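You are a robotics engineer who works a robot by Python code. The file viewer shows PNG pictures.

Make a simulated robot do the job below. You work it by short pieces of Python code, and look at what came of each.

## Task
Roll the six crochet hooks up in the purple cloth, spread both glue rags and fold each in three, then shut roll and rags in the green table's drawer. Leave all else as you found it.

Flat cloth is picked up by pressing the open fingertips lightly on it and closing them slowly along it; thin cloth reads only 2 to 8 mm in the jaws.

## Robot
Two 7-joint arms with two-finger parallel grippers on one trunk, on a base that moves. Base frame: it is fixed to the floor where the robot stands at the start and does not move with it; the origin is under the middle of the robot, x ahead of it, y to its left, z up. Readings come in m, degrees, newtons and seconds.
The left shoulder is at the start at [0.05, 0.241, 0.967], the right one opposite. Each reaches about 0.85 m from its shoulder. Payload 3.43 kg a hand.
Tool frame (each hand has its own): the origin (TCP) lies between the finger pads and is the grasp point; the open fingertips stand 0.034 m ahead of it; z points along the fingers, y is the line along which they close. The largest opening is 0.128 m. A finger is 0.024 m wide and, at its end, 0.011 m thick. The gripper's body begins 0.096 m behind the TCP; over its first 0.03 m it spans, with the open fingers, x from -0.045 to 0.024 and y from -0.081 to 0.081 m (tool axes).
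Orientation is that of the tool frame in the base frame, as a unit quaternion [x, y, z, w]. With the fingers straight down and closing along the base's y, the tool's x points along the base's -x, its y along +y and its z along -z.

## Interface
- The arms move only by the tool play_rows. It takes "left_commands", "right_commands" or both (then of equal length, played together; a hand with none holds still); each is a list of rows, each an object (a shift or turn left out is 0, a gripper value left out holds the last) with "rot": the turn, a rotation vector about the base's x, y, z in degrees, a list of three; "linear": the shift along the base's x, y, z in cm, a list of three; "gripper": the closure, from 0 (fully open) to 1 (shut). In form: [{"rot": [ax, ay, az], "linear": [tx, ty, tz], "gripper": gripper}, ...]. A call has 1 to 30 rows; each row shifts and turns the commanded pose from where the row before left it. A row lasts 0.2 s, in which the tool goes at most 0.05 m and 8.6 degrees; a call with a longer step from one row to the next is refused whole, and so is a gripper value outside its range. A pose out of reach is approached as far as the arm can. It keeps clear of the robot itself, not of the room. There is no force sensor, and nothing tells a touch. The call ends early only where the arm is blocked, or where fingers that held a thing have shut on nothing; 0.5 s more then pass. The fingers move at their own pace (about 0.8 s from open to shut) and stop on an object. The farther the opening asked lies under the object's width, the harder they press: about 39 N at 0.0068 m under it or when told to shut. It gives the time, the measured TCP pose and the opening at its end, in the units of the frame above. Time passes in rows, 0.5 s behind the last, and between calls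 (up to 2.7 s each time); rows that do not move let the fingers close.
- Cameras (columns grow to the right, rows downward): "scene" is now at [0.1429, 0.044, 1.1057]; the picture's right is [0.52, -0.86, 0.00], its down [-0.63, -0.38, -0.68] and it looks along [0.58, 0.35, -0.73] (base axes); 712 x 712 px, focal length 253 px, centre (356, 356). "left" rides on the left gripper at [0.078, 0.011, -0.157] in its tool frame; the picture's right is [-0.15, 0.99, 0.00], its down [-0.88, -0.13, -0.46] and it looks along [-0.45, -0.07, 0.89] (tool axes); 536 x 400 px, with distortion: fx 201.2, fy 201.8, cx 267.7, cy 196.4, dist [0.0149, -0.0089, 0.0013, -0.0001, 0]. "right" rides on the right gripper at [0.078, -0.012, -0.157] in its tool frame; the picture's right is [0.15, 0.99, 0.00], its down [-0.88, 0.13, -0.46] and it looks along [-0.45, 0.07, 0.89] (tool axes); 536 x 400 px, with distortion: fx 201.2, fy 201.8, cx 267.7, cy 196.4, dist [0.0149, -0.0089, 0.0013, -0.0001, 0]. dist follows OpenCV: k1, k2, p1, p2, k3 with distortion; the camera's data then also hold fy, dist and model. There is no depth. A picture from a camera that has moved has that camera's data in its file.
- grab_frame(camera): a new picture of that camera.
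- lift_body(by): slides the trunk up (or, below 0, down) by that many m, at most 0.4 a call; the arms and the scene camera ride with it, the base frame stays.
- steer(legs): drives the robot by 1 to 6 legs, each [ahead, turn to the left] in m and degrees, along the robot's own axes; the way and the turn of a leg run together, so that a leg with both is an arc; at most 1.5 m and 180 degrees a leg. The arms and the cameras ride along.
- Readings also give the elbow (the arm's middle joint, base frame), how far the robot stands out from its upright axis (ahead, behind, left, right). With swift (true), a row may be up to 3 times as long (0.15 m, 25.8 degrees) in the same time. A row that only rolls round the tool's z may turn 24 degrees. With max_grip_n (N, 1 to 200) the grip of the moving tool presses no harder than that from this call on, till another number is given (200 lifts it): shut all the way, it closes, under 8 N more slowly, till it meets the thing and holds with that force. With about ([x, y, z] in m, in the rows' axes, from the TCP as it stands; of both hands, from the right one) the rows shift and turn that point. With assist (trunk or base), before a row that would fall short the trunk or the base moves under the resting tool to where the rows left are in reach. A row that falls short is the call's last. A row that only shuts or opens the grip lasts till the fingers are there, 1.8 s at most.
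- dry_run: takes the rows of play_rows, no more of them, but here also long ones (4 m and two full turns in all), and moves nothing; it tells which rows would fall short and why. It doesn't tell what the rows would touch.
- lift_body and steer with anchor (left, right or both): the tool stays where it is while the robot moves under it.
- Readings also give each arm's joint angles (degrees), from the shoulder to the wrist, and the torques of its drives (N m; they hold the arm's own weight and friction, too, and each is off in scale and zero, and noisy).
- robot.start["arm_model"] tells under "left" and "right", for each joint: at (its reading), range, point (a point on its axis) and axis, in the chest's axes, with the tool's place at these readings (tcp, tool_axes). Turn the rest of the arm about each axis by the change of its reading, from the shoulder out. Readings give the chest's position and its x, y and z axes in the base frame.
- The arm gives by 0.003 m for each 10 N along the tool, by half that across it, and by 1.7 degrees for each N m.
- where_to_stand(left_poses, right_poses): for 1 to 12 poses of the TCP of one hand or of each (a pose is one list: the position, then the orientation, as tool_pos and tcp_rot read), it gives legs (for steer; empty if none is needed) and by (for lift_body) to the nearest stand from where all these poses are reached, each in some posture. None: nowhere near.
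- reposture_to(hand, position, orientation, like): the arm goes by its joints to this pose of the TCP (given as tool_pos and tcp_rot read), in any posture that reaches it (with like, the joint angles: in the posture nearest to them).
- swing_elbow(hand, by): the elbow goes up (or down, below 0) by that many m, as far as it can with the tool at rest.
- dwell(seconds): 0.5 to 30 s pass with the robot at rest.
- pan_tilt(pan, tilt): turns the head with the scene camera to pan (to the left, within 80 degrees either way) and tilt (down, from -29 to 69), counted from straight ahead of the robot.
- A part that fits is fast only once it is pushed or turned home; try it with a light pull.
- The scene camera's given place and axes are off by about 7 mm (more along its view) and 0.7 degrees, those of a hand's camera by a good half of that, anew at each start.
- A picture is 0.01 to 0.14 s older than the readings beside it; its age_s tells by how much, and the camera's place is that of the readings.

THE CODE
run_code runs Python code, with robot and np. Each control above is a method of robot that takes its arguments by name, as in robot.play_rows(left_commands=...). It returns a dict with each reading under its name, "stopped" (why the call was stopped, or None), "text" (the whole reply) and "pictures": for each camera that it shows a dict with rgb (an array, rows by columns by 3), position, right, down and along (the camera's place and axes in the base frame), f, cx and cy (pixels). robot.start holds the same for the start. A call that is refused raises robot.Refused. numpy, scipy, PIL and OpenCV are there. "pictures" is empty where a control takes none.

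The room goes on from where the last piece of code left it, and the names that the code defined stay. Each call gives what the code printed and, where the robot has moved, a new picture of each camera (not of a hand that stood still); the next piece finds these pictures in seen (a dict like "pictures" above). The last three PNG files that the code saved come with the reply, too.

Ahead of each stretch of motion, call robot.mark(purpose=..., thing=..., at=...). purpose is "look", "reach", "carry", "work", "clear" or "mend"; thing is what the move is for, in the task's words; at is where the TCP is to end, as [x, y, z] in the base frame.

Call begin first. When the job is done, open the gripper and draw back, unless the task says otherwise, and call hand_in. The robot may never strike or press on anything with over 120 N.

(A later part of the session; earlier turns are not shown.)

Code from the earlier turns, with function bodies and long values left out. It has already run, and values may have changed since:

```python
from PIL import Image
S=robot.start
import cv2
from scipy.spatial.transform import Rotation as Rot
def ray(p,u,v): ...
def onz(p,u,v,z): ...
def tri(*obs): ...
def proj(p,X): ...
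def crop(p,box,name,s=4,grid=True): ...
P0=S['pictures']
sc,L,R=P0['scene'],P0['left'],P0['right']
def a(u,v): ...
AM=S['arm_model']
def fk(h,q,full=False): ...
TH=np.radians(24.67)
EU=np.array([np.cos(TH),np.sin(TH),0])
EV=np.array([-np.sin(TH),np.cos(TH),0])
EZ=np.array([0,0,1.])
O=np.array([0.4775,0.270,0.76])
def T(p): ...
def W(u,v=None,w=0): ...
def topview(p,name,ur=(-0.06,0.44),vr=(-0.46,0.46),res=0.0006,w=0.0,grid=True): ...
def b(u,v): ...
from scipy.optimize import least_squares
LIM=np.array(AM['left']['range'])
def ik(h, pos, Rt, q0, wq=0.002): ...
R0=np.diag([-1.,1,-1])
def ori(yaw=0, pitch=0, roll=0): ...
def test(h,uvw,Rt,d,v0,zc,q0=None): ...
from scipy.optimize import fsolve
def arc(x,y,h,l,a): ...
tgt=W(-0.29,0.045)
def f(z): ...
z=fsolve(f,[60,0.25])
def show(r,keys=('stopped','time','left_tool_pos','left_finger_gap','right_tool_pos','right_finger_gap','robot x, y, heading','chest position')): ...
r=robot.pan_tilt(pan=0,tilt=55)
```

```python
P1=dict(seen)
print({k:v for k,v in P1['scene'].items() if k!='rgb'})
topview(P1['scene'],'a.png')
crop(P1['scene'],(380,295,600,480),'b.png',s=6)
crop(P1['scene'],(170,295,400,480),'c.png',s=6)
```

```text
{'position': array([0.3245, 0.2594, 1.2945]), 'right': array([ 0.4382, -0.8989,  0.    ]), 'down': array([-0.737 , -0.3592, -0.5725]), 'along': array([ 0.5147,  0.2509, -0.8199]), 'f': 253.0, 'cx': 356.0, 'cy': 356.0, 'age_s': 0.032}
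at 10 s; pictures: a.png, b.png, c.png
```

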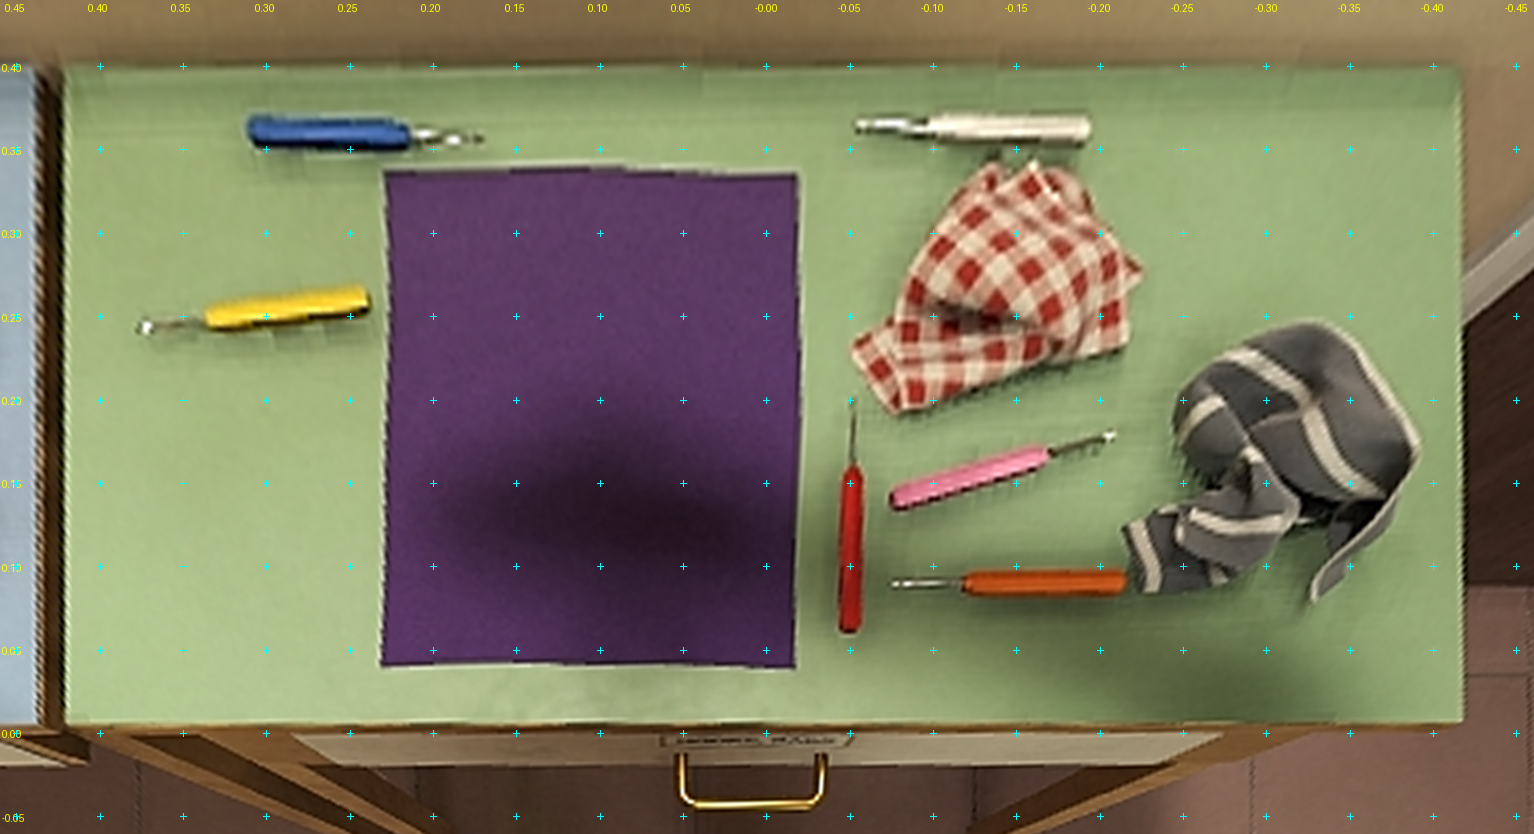

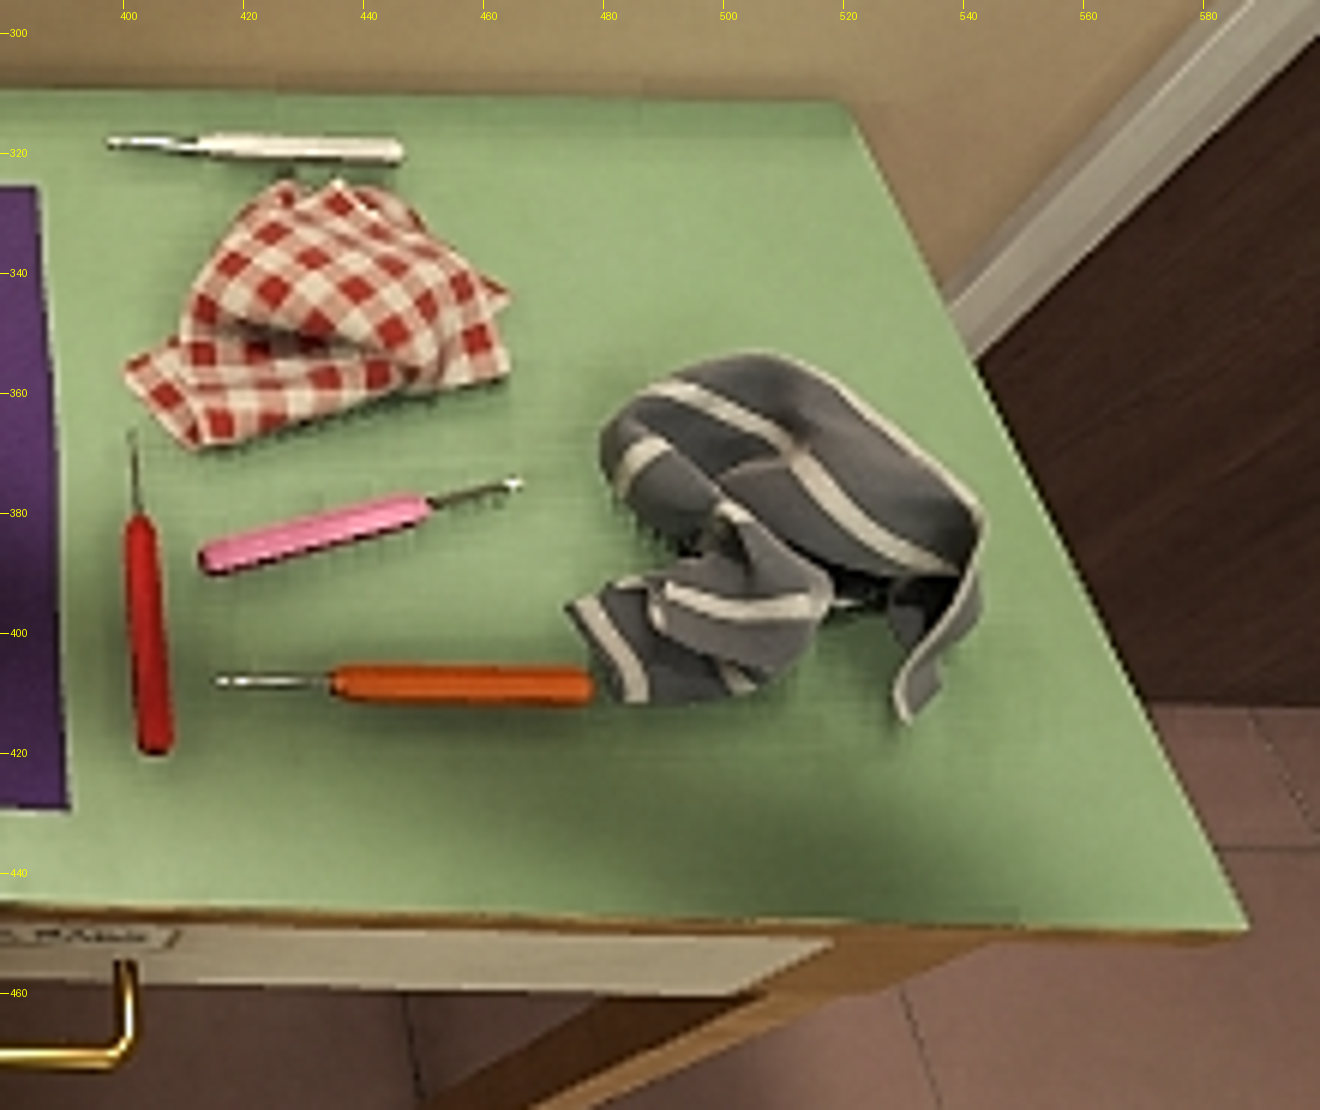

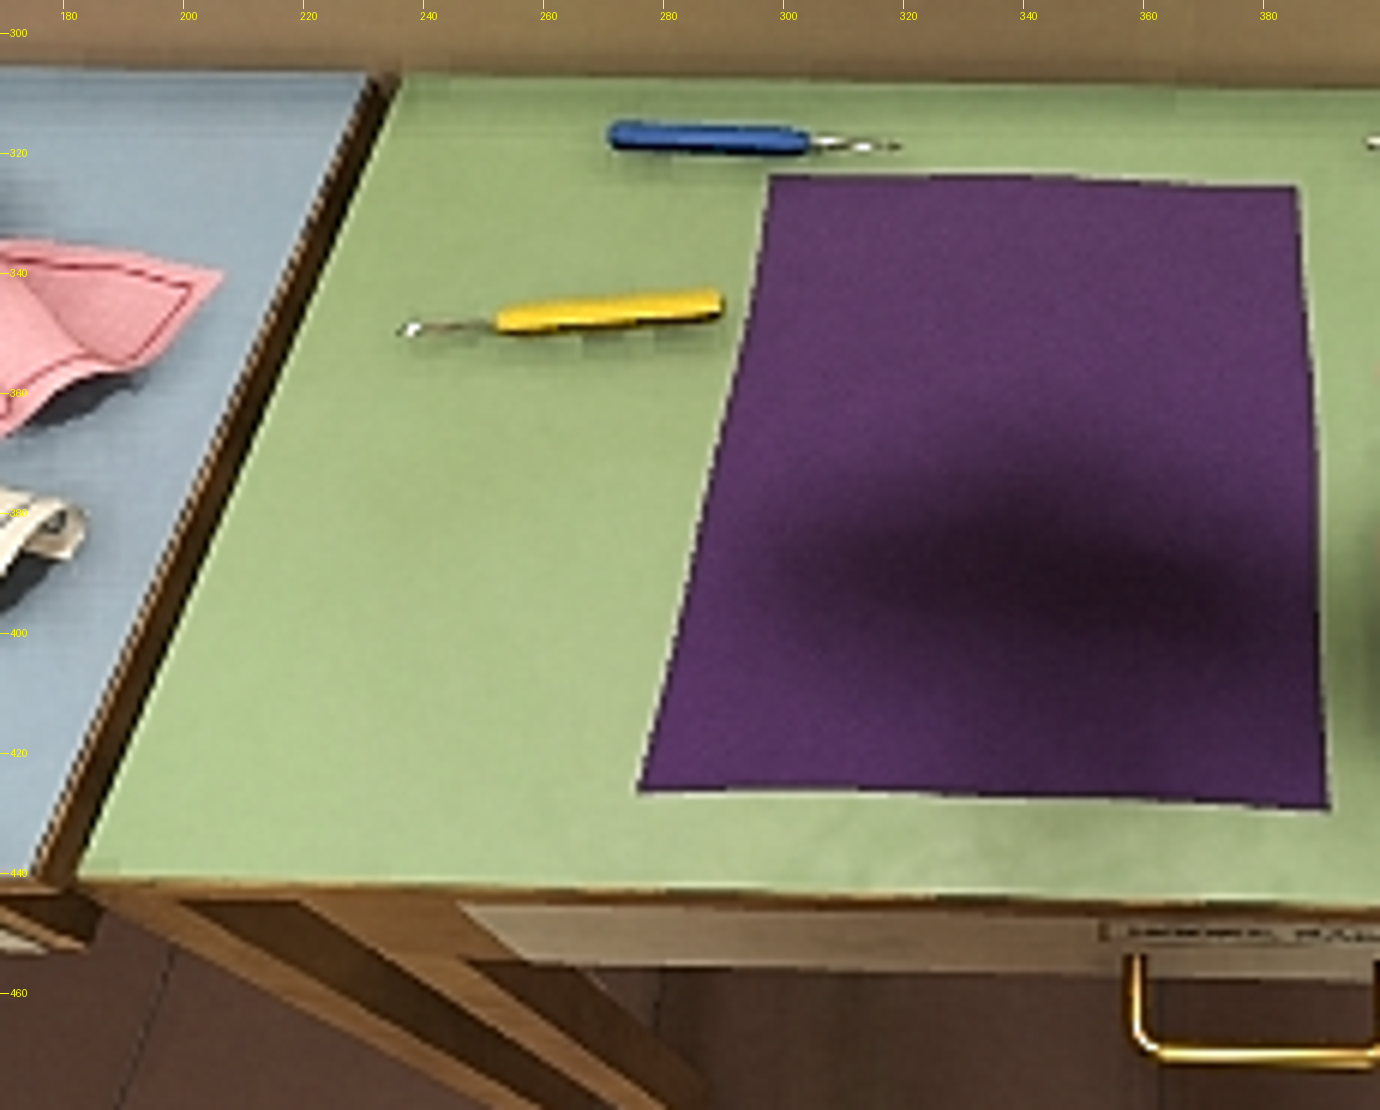

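```python
crop(P1['right'],(0,0,440,240),'a.png',s=4)
crop(P1['left'],(0,110,280,300),'b.png',s=6)
```

```text
at 10 s; pictures: a.png, b.png
```

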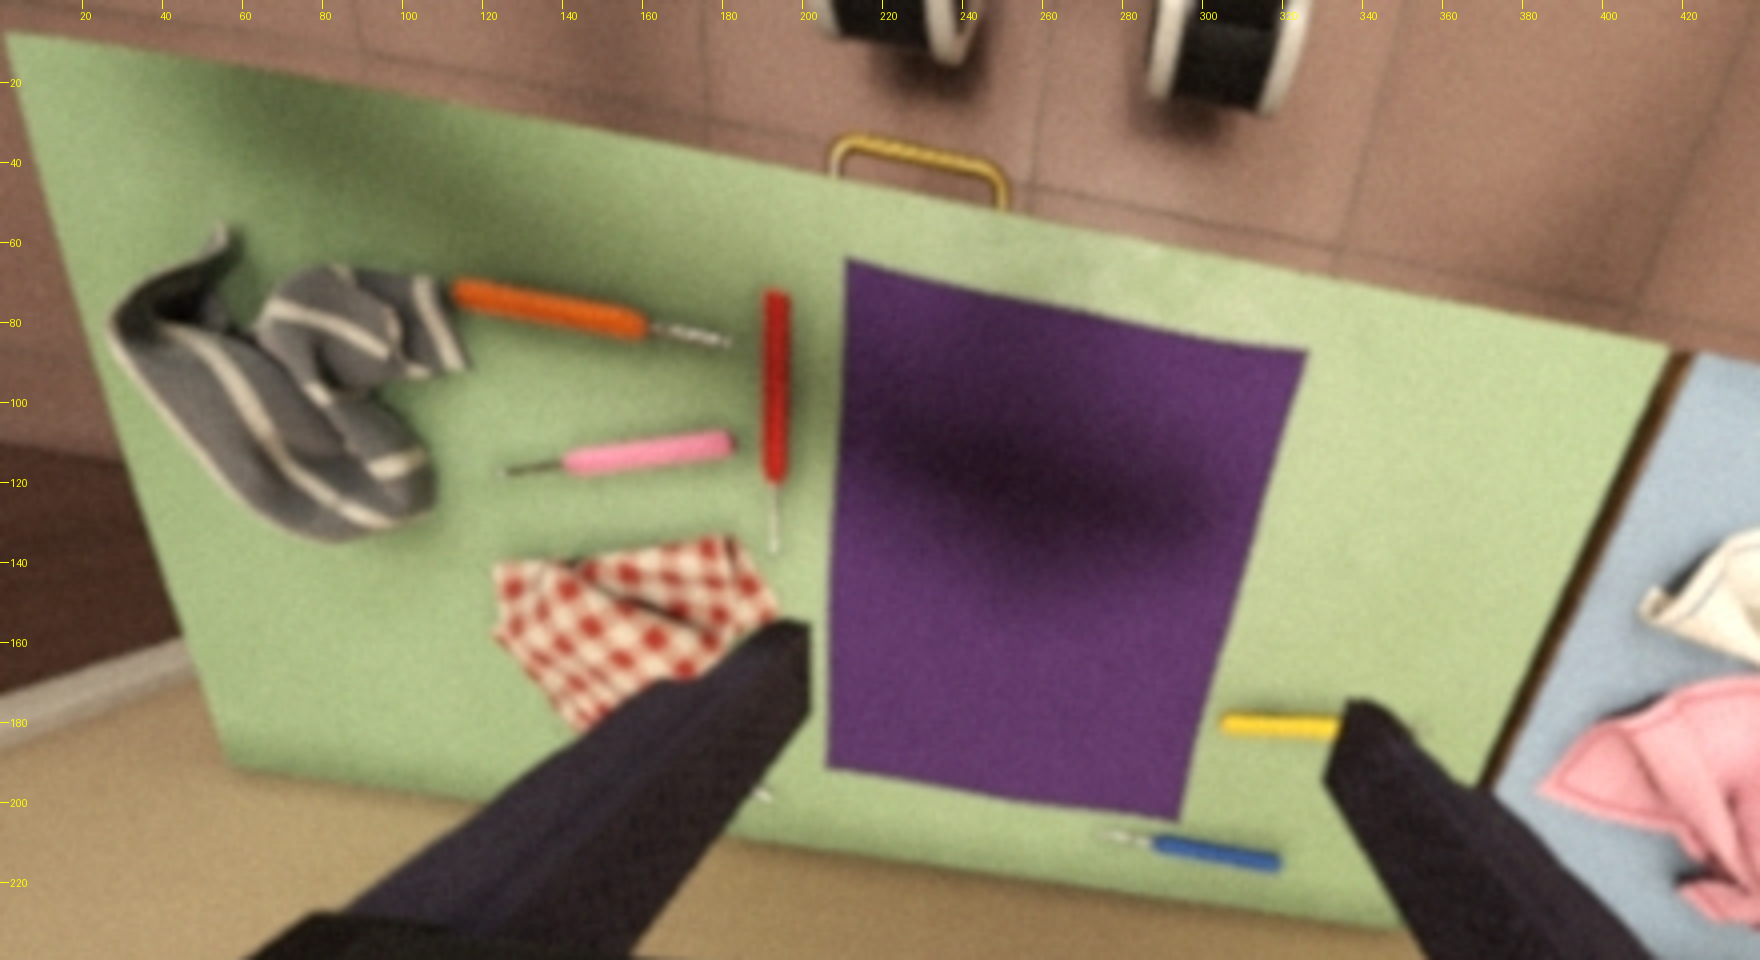

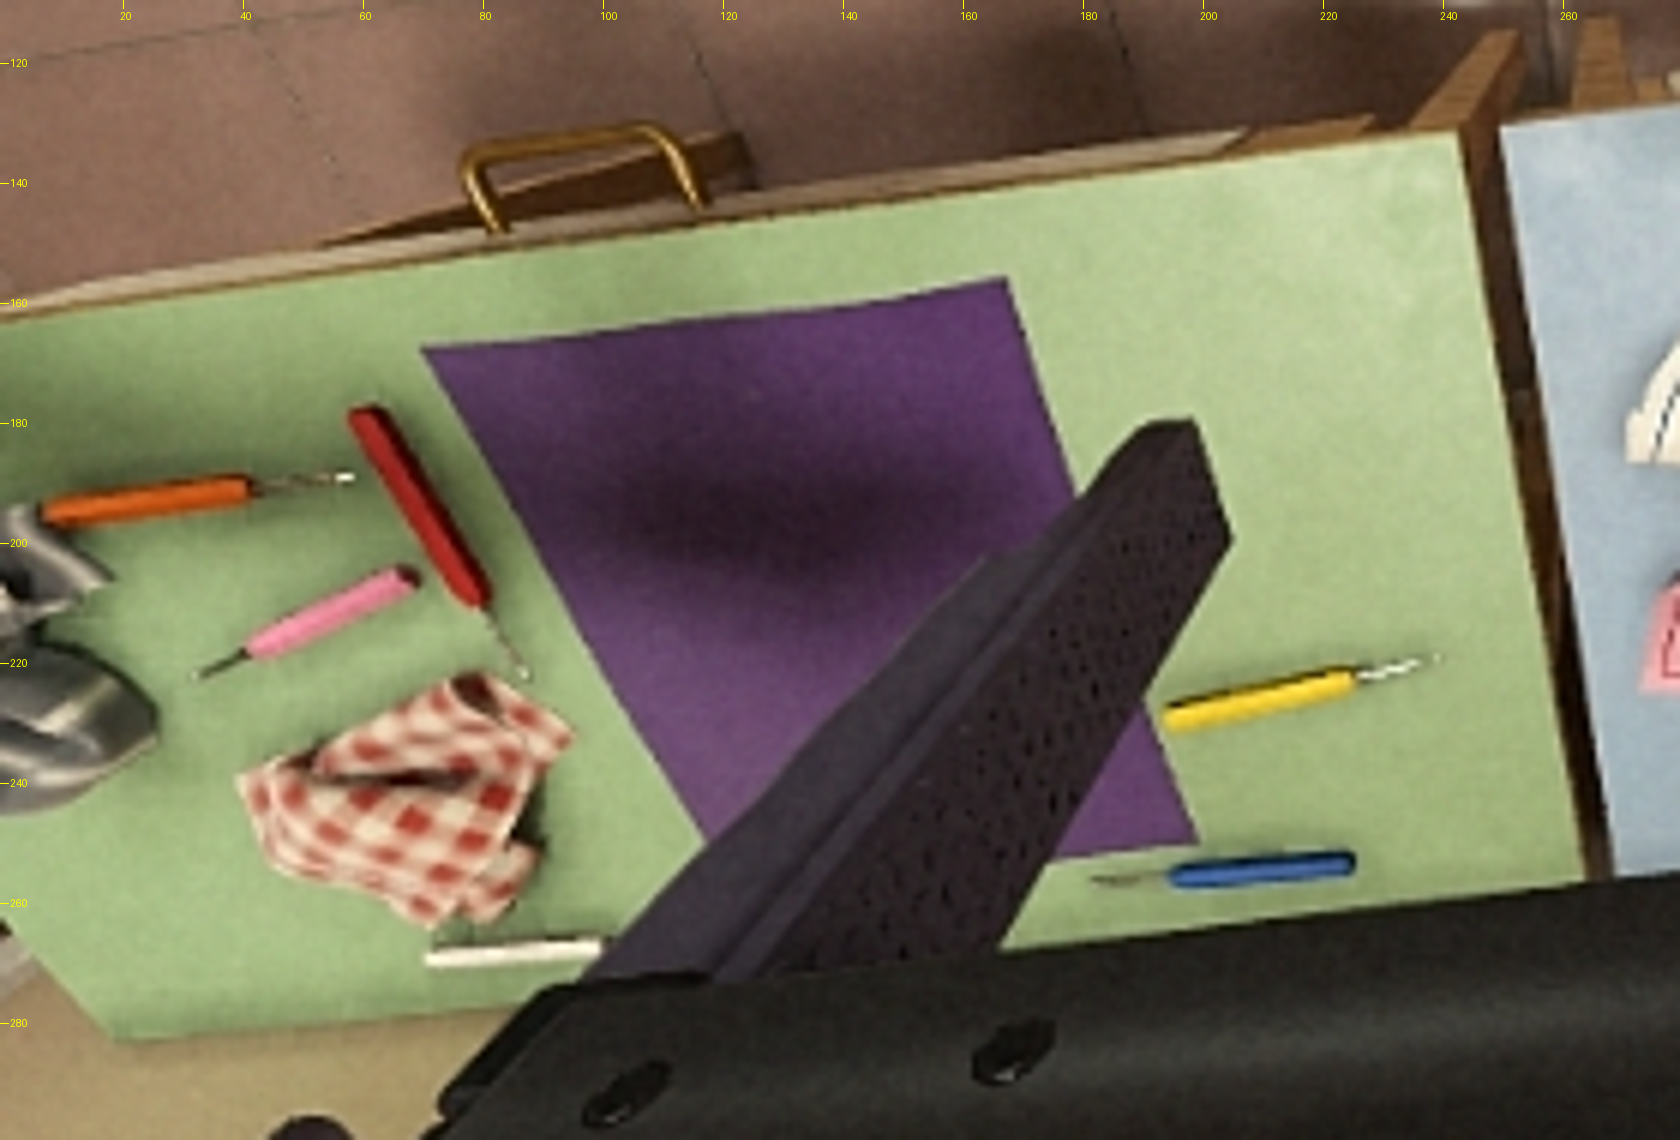

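```python
def C(x0,y0,s): return lambda u,v:(x0+u/s-.5,y0+v/s-.5)
sb,scc,ra,lb=C(380,295,6),C(170,295,6),C(0,0,4),C(0,110,6)
l0,r0=C(160,80,4),C(180,100,4)
VIEWS={'s0':('scene',P0['scene']),'l0':('left',P0['left']),'r0':('right',P0['right']),'s1':('scene',P1['scene']),'l1':('left',P1['left']),'r1':('right',P1['right'])}
OBS={
'cNL':dict(s0=a(397,402),l0=l0(653,521),s1=scc(637,794),r1=ra(1309,351),l1=lb(1007,277)),
'cNR':dict(s0=a(828,432),s1=scc(1331,809),r1=ra(845,257),l1=lb(419,347)),
'cFL':dict(s0=a(550,166),r0=r0(1281,795),s1=scc(769,175),r1=ra(1179,821),l1=lb(1199,843)),
'cFR':dict(s0=a(875,186),s1=scc(1298,187),r1=ra(826,767)),
'tNL':dict(s0=a(42,415),l0=l0(1123,183),s1=scc(76,877),r1=ra(1671,346),l1=lb(1457,133)),
'tNR':dict(s0=a(1627,533),s1=sb(1249,928),r1=ra(3,32)),
'tFR':dict(s0=a(1412,184),s1=sb(843,102),r1=ra(230,768),l1=lb(113,1040)),
'yel_b':dict(s0=a(505,209),r0=r0(1348,697),s1=scc(722,304),r1=ra(1222,724),l1=lb(1164,718)),
'yel_n':dict(s0=a(367,208),s1=scc(496,321),l1=lb(1355,679)),
'blu_b':dict(s0=a(457,143),s1=scc(610,136),r1=ra(1280,862),l1=lb(1355,862)),
'blu_n':dict(s0=a(580,150),r0=r0(1254,828),s1=scc(810,143),r1=ra(1153,843),l1=lb(1169,877)),
'red_b':dict(s0=a(888,405),s1=sb(155,750),r1=ra(777,291),l1=lb(364,411)),
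'red_n':dict(s0=a(904,308),s1=sb(139,515),r1=ra(774,485),l1=lb(479,606)),
'pnk_b':dict(s0=a(938,329),s1=sb(200,562),r1=ra(733,443),l1=lb(414,576)),
'pnk_n':dict(s1=sb(431,506),r1=ra(562,463),l1=lb(246,653)),
'org_b':dict(s0=a(1185,394),s1=sb(593,689),r1=ra(453,292),l1=lb(43,513)),
'org_n':dict(s0=a(1013,384),r0=r0(598,604),s1=sb(330,682),r1=ra(649,328),l1=lb(252,487)),
'wht_b':dict(s1=sb(403,152),l1=lb(425,960)),
'wht_n':dict(s1=sb(198,145),l1=lb(604,948)),
'hL':dict(s0=a(710,583),l0=l0(290,547),r0=r0(849,278),l1=lb(702,205)),
}
def adj(p,x):
    M=np.stack([p['right'],p['down'],p['along']],1).astype(float)
    M2=M@Rot.from_rotvec(x[3:]).as_matrix();q=dict(p)
    q['position']=np.array(p['position'])+M@x[:3];q['right'],q['down'],q['along']=M2.T;return q
def toolpose(r,h): return np.array(r[h+'_tool_pos']),Rot.from_quat(r[h+'_tcp_rot']).as_matrix()
FT={'left':[((0.012,-0.064,0.034),(198.5,179.5)),((-0.012,-0.064,0.034),(204.7,199.2)),((0.012,0.064,0.034),(328.8,160.5)),((-0.012,0.064,0.034),(328.8,183))],
    'right':[((0.012,-0.064,0.034),(202,155.3)),((-0.012,-0.064,0.034),(202,177)),((0.012,0.064,0.034),(336,174.5)),((-0.012,0.064,0.034),(330.3,194))]}
for h in FT:
    t,Rt=toolpose(S,h);print(h,[(proj(P0[h],t+Rt@np.array(x))[0]-uv).round(1) for x,uv in FT[h]])
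cams=['scene','left','right']
def ba(OBS,useft=True,flat=('cNL','cNR','cFL','cFR','tNL','tNR','tFR')):
    names=list(OBS)
    X0=[tri(*[(VIEWS[k][1],*uv) for k,uv in OBS[n].items()])[0] for n in names]
    def res(z):
        cx={c:z[6*i:6*i+6] for i,c in enumerate(cams)};X=z[19:].reshape(-1,3);out=[]
        V={k:adj(p,cx[c]) for k,(c,p) in VIEWS.items()}
        for n,x in zip(names,X):
            for k,uv in OBS[n].items(): out+=list((proj(V[k],x)[0]-uv)/0.5)
            if n in flat: out.append((x[2]-z[18]-(0.001 if n[0]=='c' else 0))/0.0007)
        for c in cams:
            s=(1 if c=='scene' else .6);out+=list(cx[c][:3]/(0.0045*s))+list(cx[c][3:]/(np.radians(.45)*s))
        if useft:
          for h in FT:
            t,Rt=toolpose(S,h)
            for x,uv in FT[h]: out+=list((proj(adj(P0[h],cx[h]),t+Rt@np.array(x))[0]-uv)/1.0)
        return np.array(out)
    r=least_squares(res,np.r_[np.zeros(18),0.76,np.ravel(X0)],loss='soft_l1',x_scale=0.01)
    z=r.x;CAL={c:z[6*i:6*i+6] for i,c in enumerate(cams)}
    print('rms',np.sqrt(np.mean(r.fun**2)),'ZT',z[18])
    for c in cams:print(c,(CAL[c][:3]*1000).round(1),np.degrees(CAL[c][3:]).round(2))
    return CAL,dict(zip(names,z[19:].reshape(-1,3))),z[18]
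_=ba(OBS,False)
CAL,PT,ZT=ba(OBS)
for n,x in PT.items():print(n,T(x).round(4))
```

```text
left [array([ 5.2, -2.1]), array([ 5.6, -1. ]), array([ 2.4, -1.4]), array([ 2.5, -1.3])]
right [array([2.3, 3.9]), array([2.2, 4.8]), array([-4. ,  2.7]), array([-4.9,  4. ])]
rms 0.6303324007482225 ZT 0.7520531218703801
scene [-0.8  0.   2.1] [0.1  0.31 0.02]
left [ 3.5  0.2 -1.6] [0.24 0.6  0.18]
right [0.2 4.1 2.9] [-0.35 -0.17  0.18]
rms 0.7030123246325694 ZT 0.7470104954477694
scene [0.5 2.8 7.2] [0.08 0.23 0.01]
left [ 1.7 -0.5  2.9] [0.38 0.68 0.19]
right [-0.8  1.9  8.1] [-0.32 -0.12  0.18]
cNL [ 0.0447  0.2299 -0.0124]
cNR [ 0.0436 -0.0199 -0.0117]
cFL [ 0.3439  0.2271 -0.0118]
cFR [ 0.3418 -0.0226 -0.012 ]
tNL [ 0.0111  0.4215 -0.013 ]
tNR [ 0.0108 -0.4255 -0.0128]
tFR [ 0.4087 -0.4266 -0.0134]
yel_b [ 0.2613  0.2354 -0.0053]
yel_n [ 0.249   0.3311 -0.0036]
blu_b [ 0.3607  0.3058 -0.005 ]
blu_n [ 0.3588  0.2093 -0.0046]
red_b [ 0.0646 -0.0516 -0.0055]
red_n [ 0.1609 -0.0538 -0.0038]
pnk_b [ 0.1423 -0.0763 -0.0056]
pnk_n [ 0.1686 -0.1717 -0.0035]
org_b [ 0.0914 -0.2168 -0.0036]
org_n [ 0.0925 -0.12   -0.0058]
wht_b [ 0.3604 -0.1955 -0.0023]
wht_n [ 0.3652 -0.0994 -0.0042]
hL [ 0.0137  0.0485 -0.1092]
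at 10 s; pictures: none, as the robot has not moved
```

```python
CAL,PT,ZT=ba(OBS,False)
for n,x in PT.items():print(n,T(x).round(4))
crop(P1['scene'],(180,0,400,300),'a.png',s=4)
R1=r
t,Rt=toolpose(R1,'right');s1=adj(P1['scene'],CAL['scene'])
def intool(u,v,x):
    o,d=ray(s1,u,v);o=Rt.T@(o-t);d=Rt.T@d;return (o+d*(x-o[0])/d[0]).round(4)
for n,(u,v,x) in dict(tipL_in=(265,285,.012),tipL_out=(256,285,.012),tipR_in=(360,286,.012),tipR_out=(368,286,.012),railL=(217,181,.024),railR=(361,181,.024),carR=(380,178,.015),carL=(207,176,.015),whL=(199,113,.03),whR=(364,113,.03),wristL=(222,45,0),wristR=(324,45,0),camL=(239,35,.1),camR=(287,35,.1)).items(): print(n,intool(u,v,x))
import shutil;print(shutil.which('gcc'),shutil.which('cc'))
```

```text
rms 0.6303324007482225 ZT 0.7520531218703801
scene [-0.8  0.   2.1] [0.1  0.31 0.02]
left [ 3.5  0.2 -1.6] [0.24 0.6  0.18]
right [0.2 4.1 2.9] [-0.35 -0.17  0.18]
cNL [ 0.0446  0.2311 -0.0074]
cNR [ 0.0433 -0.0193 -0.0067]
cFL [ 0.3442  0.2279 -0.0066]
cFR [ 0.342  -0.0224 -0.0069]
tNL [ 0.0109  0.4226 -0.008 ]
tNR [ 0.0102 -0.426  -0.0077]
tFR [ 0.409  -0.4276 -0.0082]
yel_b [ 2.614e-01  2.361e-01 -1.000e-04]
yel_n [0.2491 0.332  0.0015]
blu_b [3.610e-01 3.065e-01 2.000e-04]
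blu_n [0.359  0.21   0.0008]
red_b [ 0.0643 -0.0511 -0.0005]
red_n [ 0.1607 -0.0534  0.0013]
pnk_b [ 0.1421 -0.0759 -0.0005]
pnk_n [ 0.1683 -0.1714  0.0018]
org_b [ 0.0911 -0.2167  0.0015]
org_n [ 0.0922 -0.1194 -0.0003]
wht_b [ 0.3603 -0.1953  0.0034]
wht_n [ 0.3652 -0.0992  0.0014]
hL [ 0.0138  0.0494 -0.1045]
tipL_in [0.012  0.0646 0.0291]
tipL_out [0.012  0.0768 0.0291]
tipR_in [ 0.012  -0.0646  0.0307]
tipR_out [ 0.012  -0.0755  0.0307]
railL [ 0.024   0.0684 -0.0994]
railR [ 0.024  -0.0635 -0.0996]
carR [ 0.015  -0.0815 -0.0987]
carL [ 0.015   0.0802 -0.1002]
whL [ 0.03    0.059  -0.1464]
whR [ 0.03   -0.0648 -0.1466]
wristL [ 0.      0.0378 -0.1765]
wristR [ 0.     -0.0357 -0.1767]
camL [ 0.1    -0.0047 -0.1868]
camR [ 0.1    -0.0268 -0.1869]
None None
at 10 s; pictures: a.png
```

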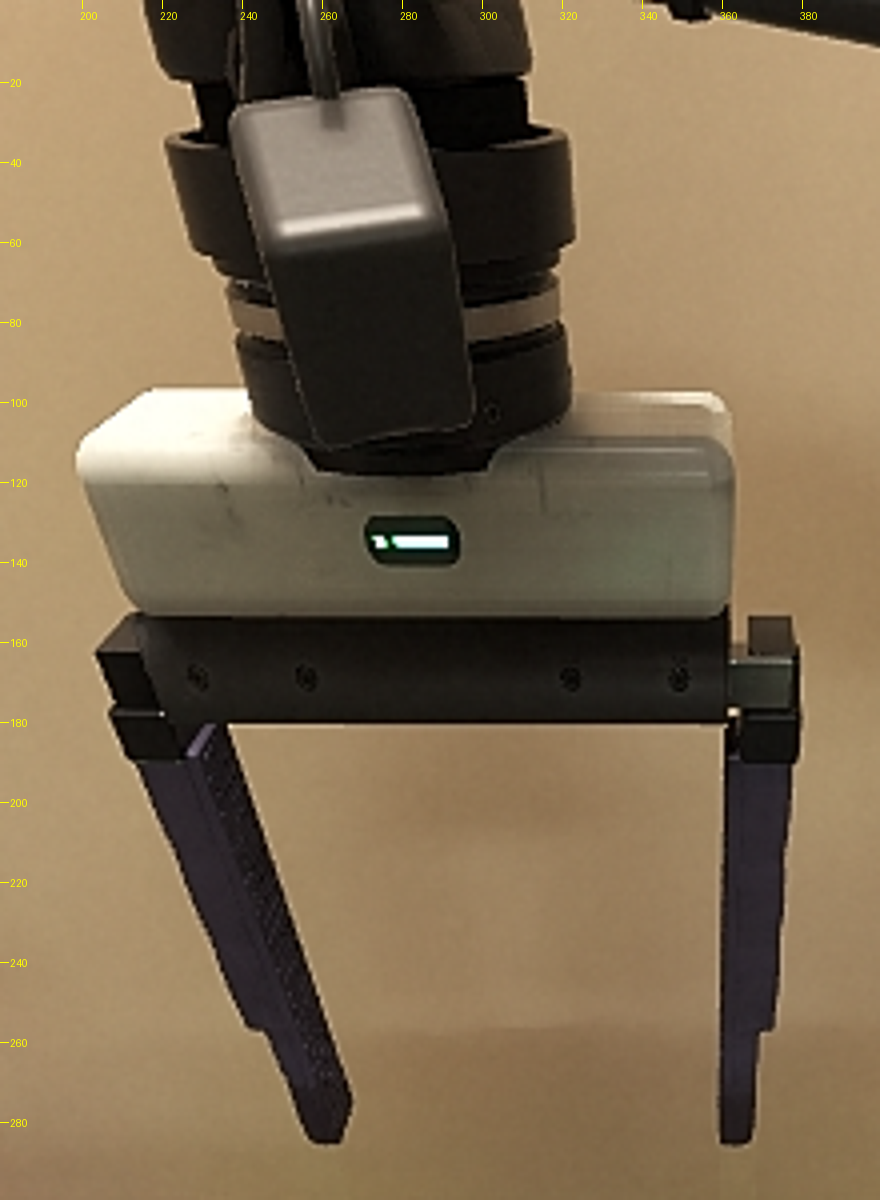

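```python
from scipy.interpolate import PchipInterpolator, CubicHermiteSpline
O=np.array([0.4775,0.270,0.750])
RB=Rot.from_euler('z',TH).as_matrix()
KEYS=['u','v','w','yaw','pitch','roll','gap']
TIP=0.034
def pose_of(s):
    Rt=RB@ori(s[3],s[4],s[5]);return W(s[0],s[1],s[2])-Rt[:,2]*TIP,Rt
def state_of(r,h,near=None):
    t,Rt=toolpose(r,h);tip=T(t+Rt[:,2]*TIP)
    M=RB.T@Rt@R0.T
    ro,pi,ya=Rot.from_matrix(M).as_euler('XYZ',degrees=True)
    if near is not None: ya+=360*np.round((near-ya)/360)
    return np.r_[tip,ya,-pi,ro,r[h+'_finger_gap']]
CMD={h:state_of(R1,h) for h in('left','right')}
for h in CMD:CMD[h][6]=0.128
LAST=R1
def traj(h,keys,scale=1.0):
    s=CMD[h].copy();ts=[0];ss=[s.copy()]
    for n,d in keys:
        for k,x in d.items():
            if k.startswith('d'): s[KEYS.index(k[1:])]+=x
            else: s[KEYS.index(k)]=x
        ts.append(ts[-1]+n);ss.append(s.copy())
    ts=np.array(ts,float);ss=np.array(ss)
    if len(ts)>2: dv=PchipInterpolator(ts,ss).derivative()(ts)
    else: dv=np.zeros_like(ss)
    dv[0]=0.6*(ss[1]-ss[0])/(ts[1]-ts[0]);dv[-1]=0.5*(ss[-1]-ss[-2])/(ts[-1]-ts[-2])
    return CubicHermiteSpline(ts,ss,dv)(np.arange(0,int(ts[-1])+1))
def rows_of(tr):
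    rows=[]
    for s0,s1 in zip(tr[:-1],tr[1:]):
        p0,Ra=pose_of(s0);p1,Rb=pose_of(s1)
        rows.append(dict(linear=[float(x) for x in ((p1-p0)*100).round(5)],rot=[float(x) for x in np.degrees(Rot.from_matrix(Rb@Ra.T).as_rotvec()).round(5)],gripper=float(np.clip(1-s1[6]/0.128,0,1))))
    return rows
def plan(L=None,R=None):
    tr={}
    if L is not None: tr['left']=L if isinstance(L,np.ndarray) else traj('left',L)
    if R is not None: tr['right']=R if isinstance(R,np.ndarray) else traj('right',R)
    n=max(len(t) for t in tr.values())
    for h in tr: tr[h]=np.vstack([tr[h]]+[tr[h][-1:]]*(n-len(tr[h])))
    rows={h:rows_of(tr[h]) for h in tr}
    for h in rows:
        ml=max(np.linalg.norm(x['linear']) for x in rows[h]);mr=max(np.linalg.norm(x['rot']) for x in rows[h])
        if ml>4.99 or mr>8.59: print('STEP',h,'lin %.2f rot %.2f'%(ml,mr),[i for i,x in enumerate(rows[h]) if np.linalg.norm(x['linear'])>4.99 or np.linalg.norm(x['rot'])>8.59])
    return tr,rows,n-1
def dry(L=None,R=None):
    tr,rows,n=plan(L,R)
    st=int(np.ceil(n/30))
    if st>1: rows={h:rows_of(np.vstack([tr[h][:-1:st],tr[h][-1:]])) for h in tr}
    r=robot.dry_run(**{h+'_commands':rows[h] for h in rows});print(n,'rows:',r['text']);return r
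def report(r,hs=('left','right')):
    for h in hs:
        s=state_of(r,h,CMD[h][3]);e=s-CMD[h]
        print(h,'tip',s[:3].round(4),'ypr',s[3:6].round(1),'gap %.4f'%s[6],'| err mm',(e[:3]*1000).round(1),'q',np.round(r[h+'_joint angles']).astype(int),'tq',r[h+'_joint torques'])
    print('t',r['time'],'chest z',r['chest position'][2],'stopped',r['stopped'])
def move(L=None,R=None,quiet=False,**kw):
    global LAST
    tr,rows,n=plan(L,R);k=int(np.ceil(n/30));cuts=np.linspace(0,n,k+1).round().astype(int)
    for i0,i1 in zip(cuts[:-1],cuts[1:]):
        r=robot.play_rows(**{h+'_commands':rows[h][i0:i1] for h in rows},**kw);LAST=r
        for h in tr: CMD[h]=tr[h][i1].copy()
        if r['stopped']:
            print('STOPPED',r['text'])
            for h in tr:
                g=CMD[h][6];CMD[h]=state_of(r,h,CMD[h][3]);CMD[h][6]=g
            break
    if not quiet: report(r,list(tr))
    return r
def mark(p,thing,u,v,w): robot.mark(purpose=p,thing=thing,at=[float(x) for x in W(u,v,w+TIP).round(3)])
def cam(c,p=None): return adj(p if p is not None else seen[c],CAL[c])
def grab(c): return robot.grab_frame(camera=c)['pictures'][c]
print(CMD)
KL=[(15,dict(u=0.254,v=0.291,w=0.06,yaw=-82.7,pitch=0,roll=0,gap=0.04))]
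KR=[(15,dict(u=0.092,v=-0.162,w=0.075,yaw=-90.6,pitch=0,roll=0,gap=0.04))]
_=dry(KL,KR)
```

```text
{'left': array([ 0.01804795,  0.47390458,  0.29590034,  1.45653175,  0.06614649,
       -0.24758203,  0.128     ]), 'right': array([ 0.14507312,  0.11895402,  0.31130014,  1.20751622,  0.08886349,
       -0.13544258,  0.128     ])}
15 rows: left hand would fall short: row 13, 14, 15 (row 13: joint 1, 2 at its end (1 is at the shoulder); short by 0.017 m and 4.0 degrees; another posture of the arm reaches the last pose; with assist the robot looks for a place from which the rows are in reach)
at 10 s; pictures: scene
```

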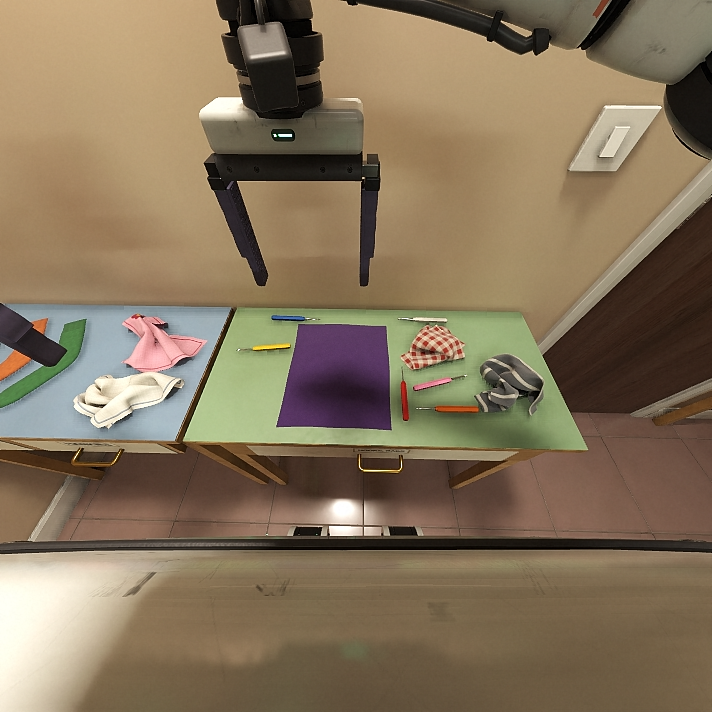

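```python
def chest(r=None):
    r=r or LAST;return np.array(r['chest position']),np.array(r['chest axes']).T
def ik_sw(h,s,swing=None,branch=-1,r=None,dz=0,dx=0,q0=None):
    p,Rt=pose_of(s);c,Rc=chest(r);c=c+np.array([0,0,dz])+Rc[:,0]*dx
    pos=Rc.T@(p-c);Rl=Rc.T@Rt
    sg=1 if h=='left' else -1
    def sw(q):
        pts=fk(h,q,True)[2];a_=pts[5]-pts[1];a_/=np.linalg.norm(a_);e=pts[3]-pts[1];e-=a_*(e@a_)
        dn=np.array([0,0,-1.]);dn-=a_*(dn@a_);dn/=np.linalg.norm(dn);out=np.cross(a_,dn)*sg
        return np.degrees(np.arctan2(e@out,e@dn))
    def f(q):
        t,Rq=fk(h,q)
        return np.r_[(t-pos)*100,Rot.from_matrix(Rq@Rl.T).as_rotvec()*30,(sw(q)-swing)*0.02]
    best=None
    for q00 in ([q0] if q0 is not None else [[40,20,-30,70,40,-80,y] for y in(-100,0,100)] if branch<0 else [[60,20,-50,70,-110,80,y] for y in(-100,0,100)]):
        rr=least_squares(f,np.array(q00,float),bounds=(LIM[:,0]+1,LIM[:,1]-1))
        if best is None or rr.cost<best.cost:best=rr
    q=best.x;pts=fk(h,q,True)[2]
    return q,np.linalg.norm(best.fun[:3])/100,sw(q),T(c+Rc@pts[3])
def st(u,v,w,yaw,pitch=0,roll=0,gap=0.04): return np.array([u,v,w,yaw,pitch,roll,gap],float)
for h,s in [('left',st(.254,.291,.06,-82.7)),('left',st(.36,.25,.003,-90,12)),('left',st(.14,.11,.003,-90)),('left',st(.06,.18,.0,-90)),('left',st(.32,.18,.0,-90)),('left',st(.06,.18,.03,-90,25)),
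            ('right',st(.092,-.162,.075,90)),('right',st(.362,-.14,.003,90,12)),('right',st(.14,.10,.003,90)),('right',st(.06,.03,0,90)),('right',st(.32,.03,0,90)),('right',st(.06,.03,0.03,90,25))]:
    for swg in(45,70):
        q,e,sw_,el=ik_sw(h,s,swg);print(h,s[:6],'q',q.round().astype(int),'e %.3f sw %.0f'%(e,sw_),el.round(2))
```

```text
left [ 2.54e-01  2.91e-01  6.00e-02 -8.27e+01  0.00e+00  0.00e+00] q [  52   24  -40   76   47 -107  -55] e 0.000 sw 45 [-0.01  0.41  0.25]
left [ 2.54e-01  2.91e-01  6.00e-02 -8.27e+01  0.00e+00  0.00e+00] q [ 66  33 -66  76  68 -94 -47] e 0.000 sw 70 [0.   0.45 0.31]
left [ 3.6e-01  2.5e-01  3.0e-03 -9.0e+01  1.2e+01  0.0e+00] q [ 58  12 -45  49  39 -82 -68] e 0.000 sw 45 [0.02 0.35 0.27]
left [ 3.6e-01  2.5e-01  3.0e-03 -9.0e+01  1.2e+01  0.0e+00] q [ 67  18 -71  49  60 -74 -61] e 0.000 sw 70 [0.03 0.37 0.3 ]
left [ 1.4e-01  1.1e-01  3.0e-03 -9.0e+01  0.0e+00  0.0e+00] q [  44   13  -57   93   44 -106  -32] e 0.000 sw 45 [-0.03  0.35  0.2 ]
left [ 1.4e-01  1.1e-01  3.0e-03 -9.0e+01  0.0e+00  0.0e+00] q [ 61  20 -80  93  63 -91 -21] e 0.000 sw 70 [0.02 0.38 0.28]
left [ 6.0e-02  1.8e-01  0.0e+00 -9.0e+01  0.0e+00  0.0e+00] q [  31   27  -52  116   43 -110  -29] e 0.000 sw 45 [-0.09  0.42  0.18]
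left [ 6.0e-02  1.8e-01  0.0e+00 -9.0e+01  0.0e+00  0.0e+00] q [ 53  36 -77 116  59 -93 -16] e 0.000 sw 70 [-0.04  0.46  0.26]
left [  0.32   0.18   0.   -90.     0.     0.  ] q [ 64   1 -49  34  43 -88 -67] e 0.000 sw 45 [0.04 0.29 0.29]
left [  0.32   0.18   0.   -90.     0.     0.  ] q [ 71   4 -73  34  67 -82 -62] e 0.000 sw 70 [0.05 0.3  0.32]
left [ 6.0e-02  1.8e-01  3.0e-02 -9.0e+01  2.5e+01  0.0e+00] q [  24   34  -61  136   15 -105  -22] e 0.000 sw 45 [-0.13  0.45  0.18]
left [ 6.0e-02  1.8e-01  3.0e-02 -9.0e+01  2.5e+01  0.0e+00] q [ 51  40 -88 136  28 -96   1] e 0.000 sw 70 [-0.05  0.48  0.26]
right [ 9.20e-02 -1.62e-01  7.50e-02  9.00e+01  0.00e+00  0.00e+00] q [  36   42  -39  121   60 -114  -34] e 0.000 sw 54 [-0.08 -0.38  0.23]
right [ 9.20e-02 -1.62e-01  7.50e-02  9.00e+01  0.00e+00  0.00e+00] q [  51   51  -58  121   69 -101  -28] e 0.000 sw 70 [-0.06 -0.42  0.29]
right [ 3.62e-01 -1.40e-01  3.00e-03  9.00e+01  1.20e+01  0.00e+00] q [ 56  15 -44  53  38 -83 -66] e 0.000 sw 45 [ 0.03 -0.25  0.26]
right [ 3.62e-01 -1.40e-01  3.00e-03  9.00e+01  1.20e+01  0.00e+00] q [ 66  21 -70  53  59 -75 -58] e 0.000 sw 70 [ 0.04 -0.28  0.3 ]
right [1.4e-01 1.0e-01 3.0e-03 9.0e+01 0.0e+00 0.0e+00] q [  49    0  -63   79   44 -103  -24] e 0.000 sw 45 [ 0.01 -0.16  0.22]
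right [1.4e-01 1.0e-01 3.0e-03 9.0e+01 0.0e+00 0.0e+00] q [ 64   4 -83  79  64 -89 -15] e 0.000 sw 70 [ 0.05 -0.19  0.28]
right [6.e-02 3.e-02 0.e+00 9.e+01 0.e+00 0.e+00] q [  40   14  -64  107   44 -109  -16] e 0.000 sw 45 [-0.03 -0.24  0.19]
right [6.e-02 3.e-02 0.e+00 9.e+01 0.e+00 0.e+00] q [ 59  20 -85 107  61 -93  -3] e 0.000 sw 70 [ 0.03 -0.27  0.27]
right [3.2e-01 3.0e-02 0.0e+00 9.0e+01 0.0e+00 0.0e+00] q [ 74 -16 -70   8  64 -78 -65] e 0.002 sw 45 [ 0.05 -0.08  0.34]
right [3.2e-01 3.0e-02 0.0e+00 9.0e+01 0.0e+00 0.0e+00] q [ 75 -16 -88   8  82 -76 -65] e 0.002 sw 70 [ 0.05 -0.08  0.34]
right [6.0e-02 3.0e-02 3.0e-02 9.0e+01 2.5e+01 0.0e+00] q [  37   16  -77  125   16 -111   -6] e 0.000 sw 45 [-0.05 -0.25  0.18]
right [6.0e-02 3.0e-02 3.0e-02 9.0e+01 2.5e+01 0.0e+00] q [  59   18  -96  125   33 -102   15] e 0.000 sw 70 [ 0.02 -0.26  0.26]
at 10 s; pictures: none, as the robot has not moved
```

```python
np.set_printoptions(suppress=True,linewidth=200)
sL=st(.254,.291,.10,-82.7);sR=st(.092,-.162,.12,89.4)
qL=ik_sw('left',sL,65)[0];qR=ik_sw('right',sR,68)[0];print(qL.round(),qR.round())
c,Rc=chest()
for h,q1 in(('left',qL),('right',qR)):
    q0=np.array(LAST[h+'_joint angles'])
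    for f_ in np.linspace(0,1,9):
        t,Rt=fk(h,q0+(q1-q0)*f_);print(h,T(c+Rc@(t+Rt[:,2]*TIP)).round(3))
```

```text
[  67.   32.  -60.   77.   67. -101.  -47.] [  55.   50.  -55.  122.   75. -107.  -25.]
left [0.018 0.474 0.296]
left [0.041 0.494 0.268]
left [0.066 0.501 0.232]
left [0.094 0.492 0.193]
left [0.126 0.467 0.156]
left [0.158 0.43  0.125]
left [0.191 0.386 0.105]
left [0.223 0.338 0.096]
left [0.254 0.291 0.1  ]
right [0.145 0.119 0.311]
right [0.081 0.229 0.34 ]
right [0.074 0.287 0.444]
right [0.148 0.275 0.537]
right [0.264 0.21  0.547]
right [0.349 0.12  0.457]
right [0.346 0.027 0.31 ]
right [ 0.246 -0.065  0.179]
right [ 0.092 -0.162  0.12 ]
at 10 s; pictures: none, as the robot has not moved
```

```python
def repose(h,s,q):
    global LAST
    p,Rt=pose_of(s)
    r=robot.reposture_to(hand=h,position=[float(x) for x in p],orientation=[float(x) for x in Rot.from_matrix(Rt).as_quat()],like=[float(x) for x in q])
    LAST=r;g=CMD[h][6];CMD[h]=s.copy();CMD[h][6]=g;report(r,[h]);return r
mark('reach','orange crochet hook',.092,-.162,.12)
try:
    r=repose('right',sR,qR)
    mark('reach','yellow crochet hook',.254,.291,.10)
    r=repose('left',sL,qL)
except robot.Refused as e: print('refused',e)
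```

```text
right tip [ 0.0916 -0.1627  0.1201] ypr [89.3 -0.1 -0.1] gap 0.1279 | err mm [-0.4 -0.7  0.1] q [  55   50  -54  122   75 -107  -25] tq [13.13, 2.71, 4.25, 1.88, -0.15, 0.03, 0.13]
t 15.1 chest z 1.1667 stopped None
left tip [0.2543 0.2911 0.0999] ypr [-82.7  -0.3  -0. ] gap 0.1279 | err mm [ 0.3  0.1 -0.1] q [  66   32  -58   77   66 -102  -47] tq [21.95, -0.06, 7.54, 2.2, -0.18, -0.19, -0.08]
t 18.4 chest z 1.1666 stopped None
at 18 s; pictures: scene, right, left
```

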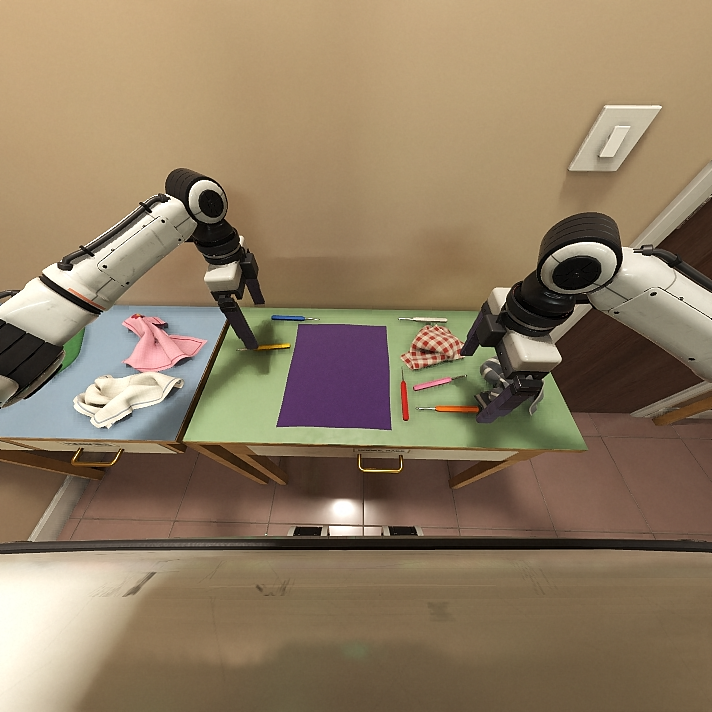

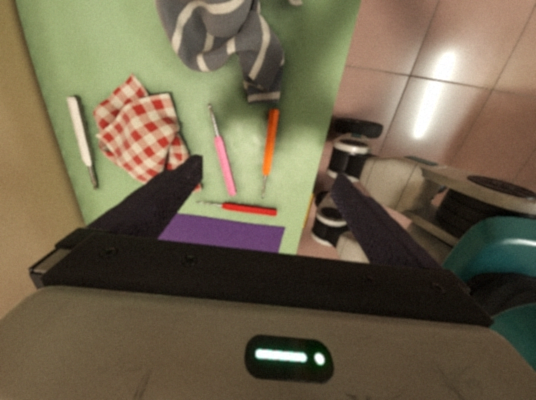

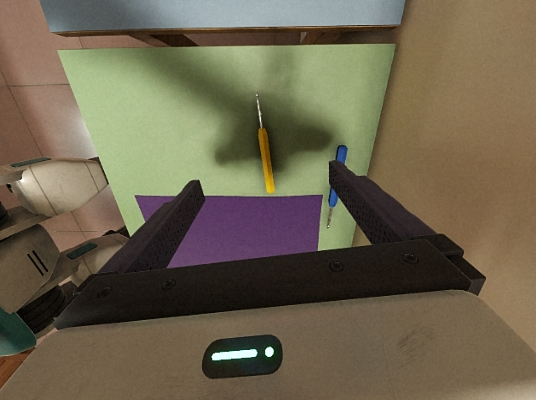

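```python
P2=dict(seen);R2=LAST
crop(P2['left'],(40,30,420,260),'a.png',s=4)
crop(P2['right'],(40,0,380,260),'b.png',s=4)
crop(P2['scene'],(190,250,570,440),'c.png',s=4)
```

```text
at 18 s; pictures: a.png, b.png, c.png
```

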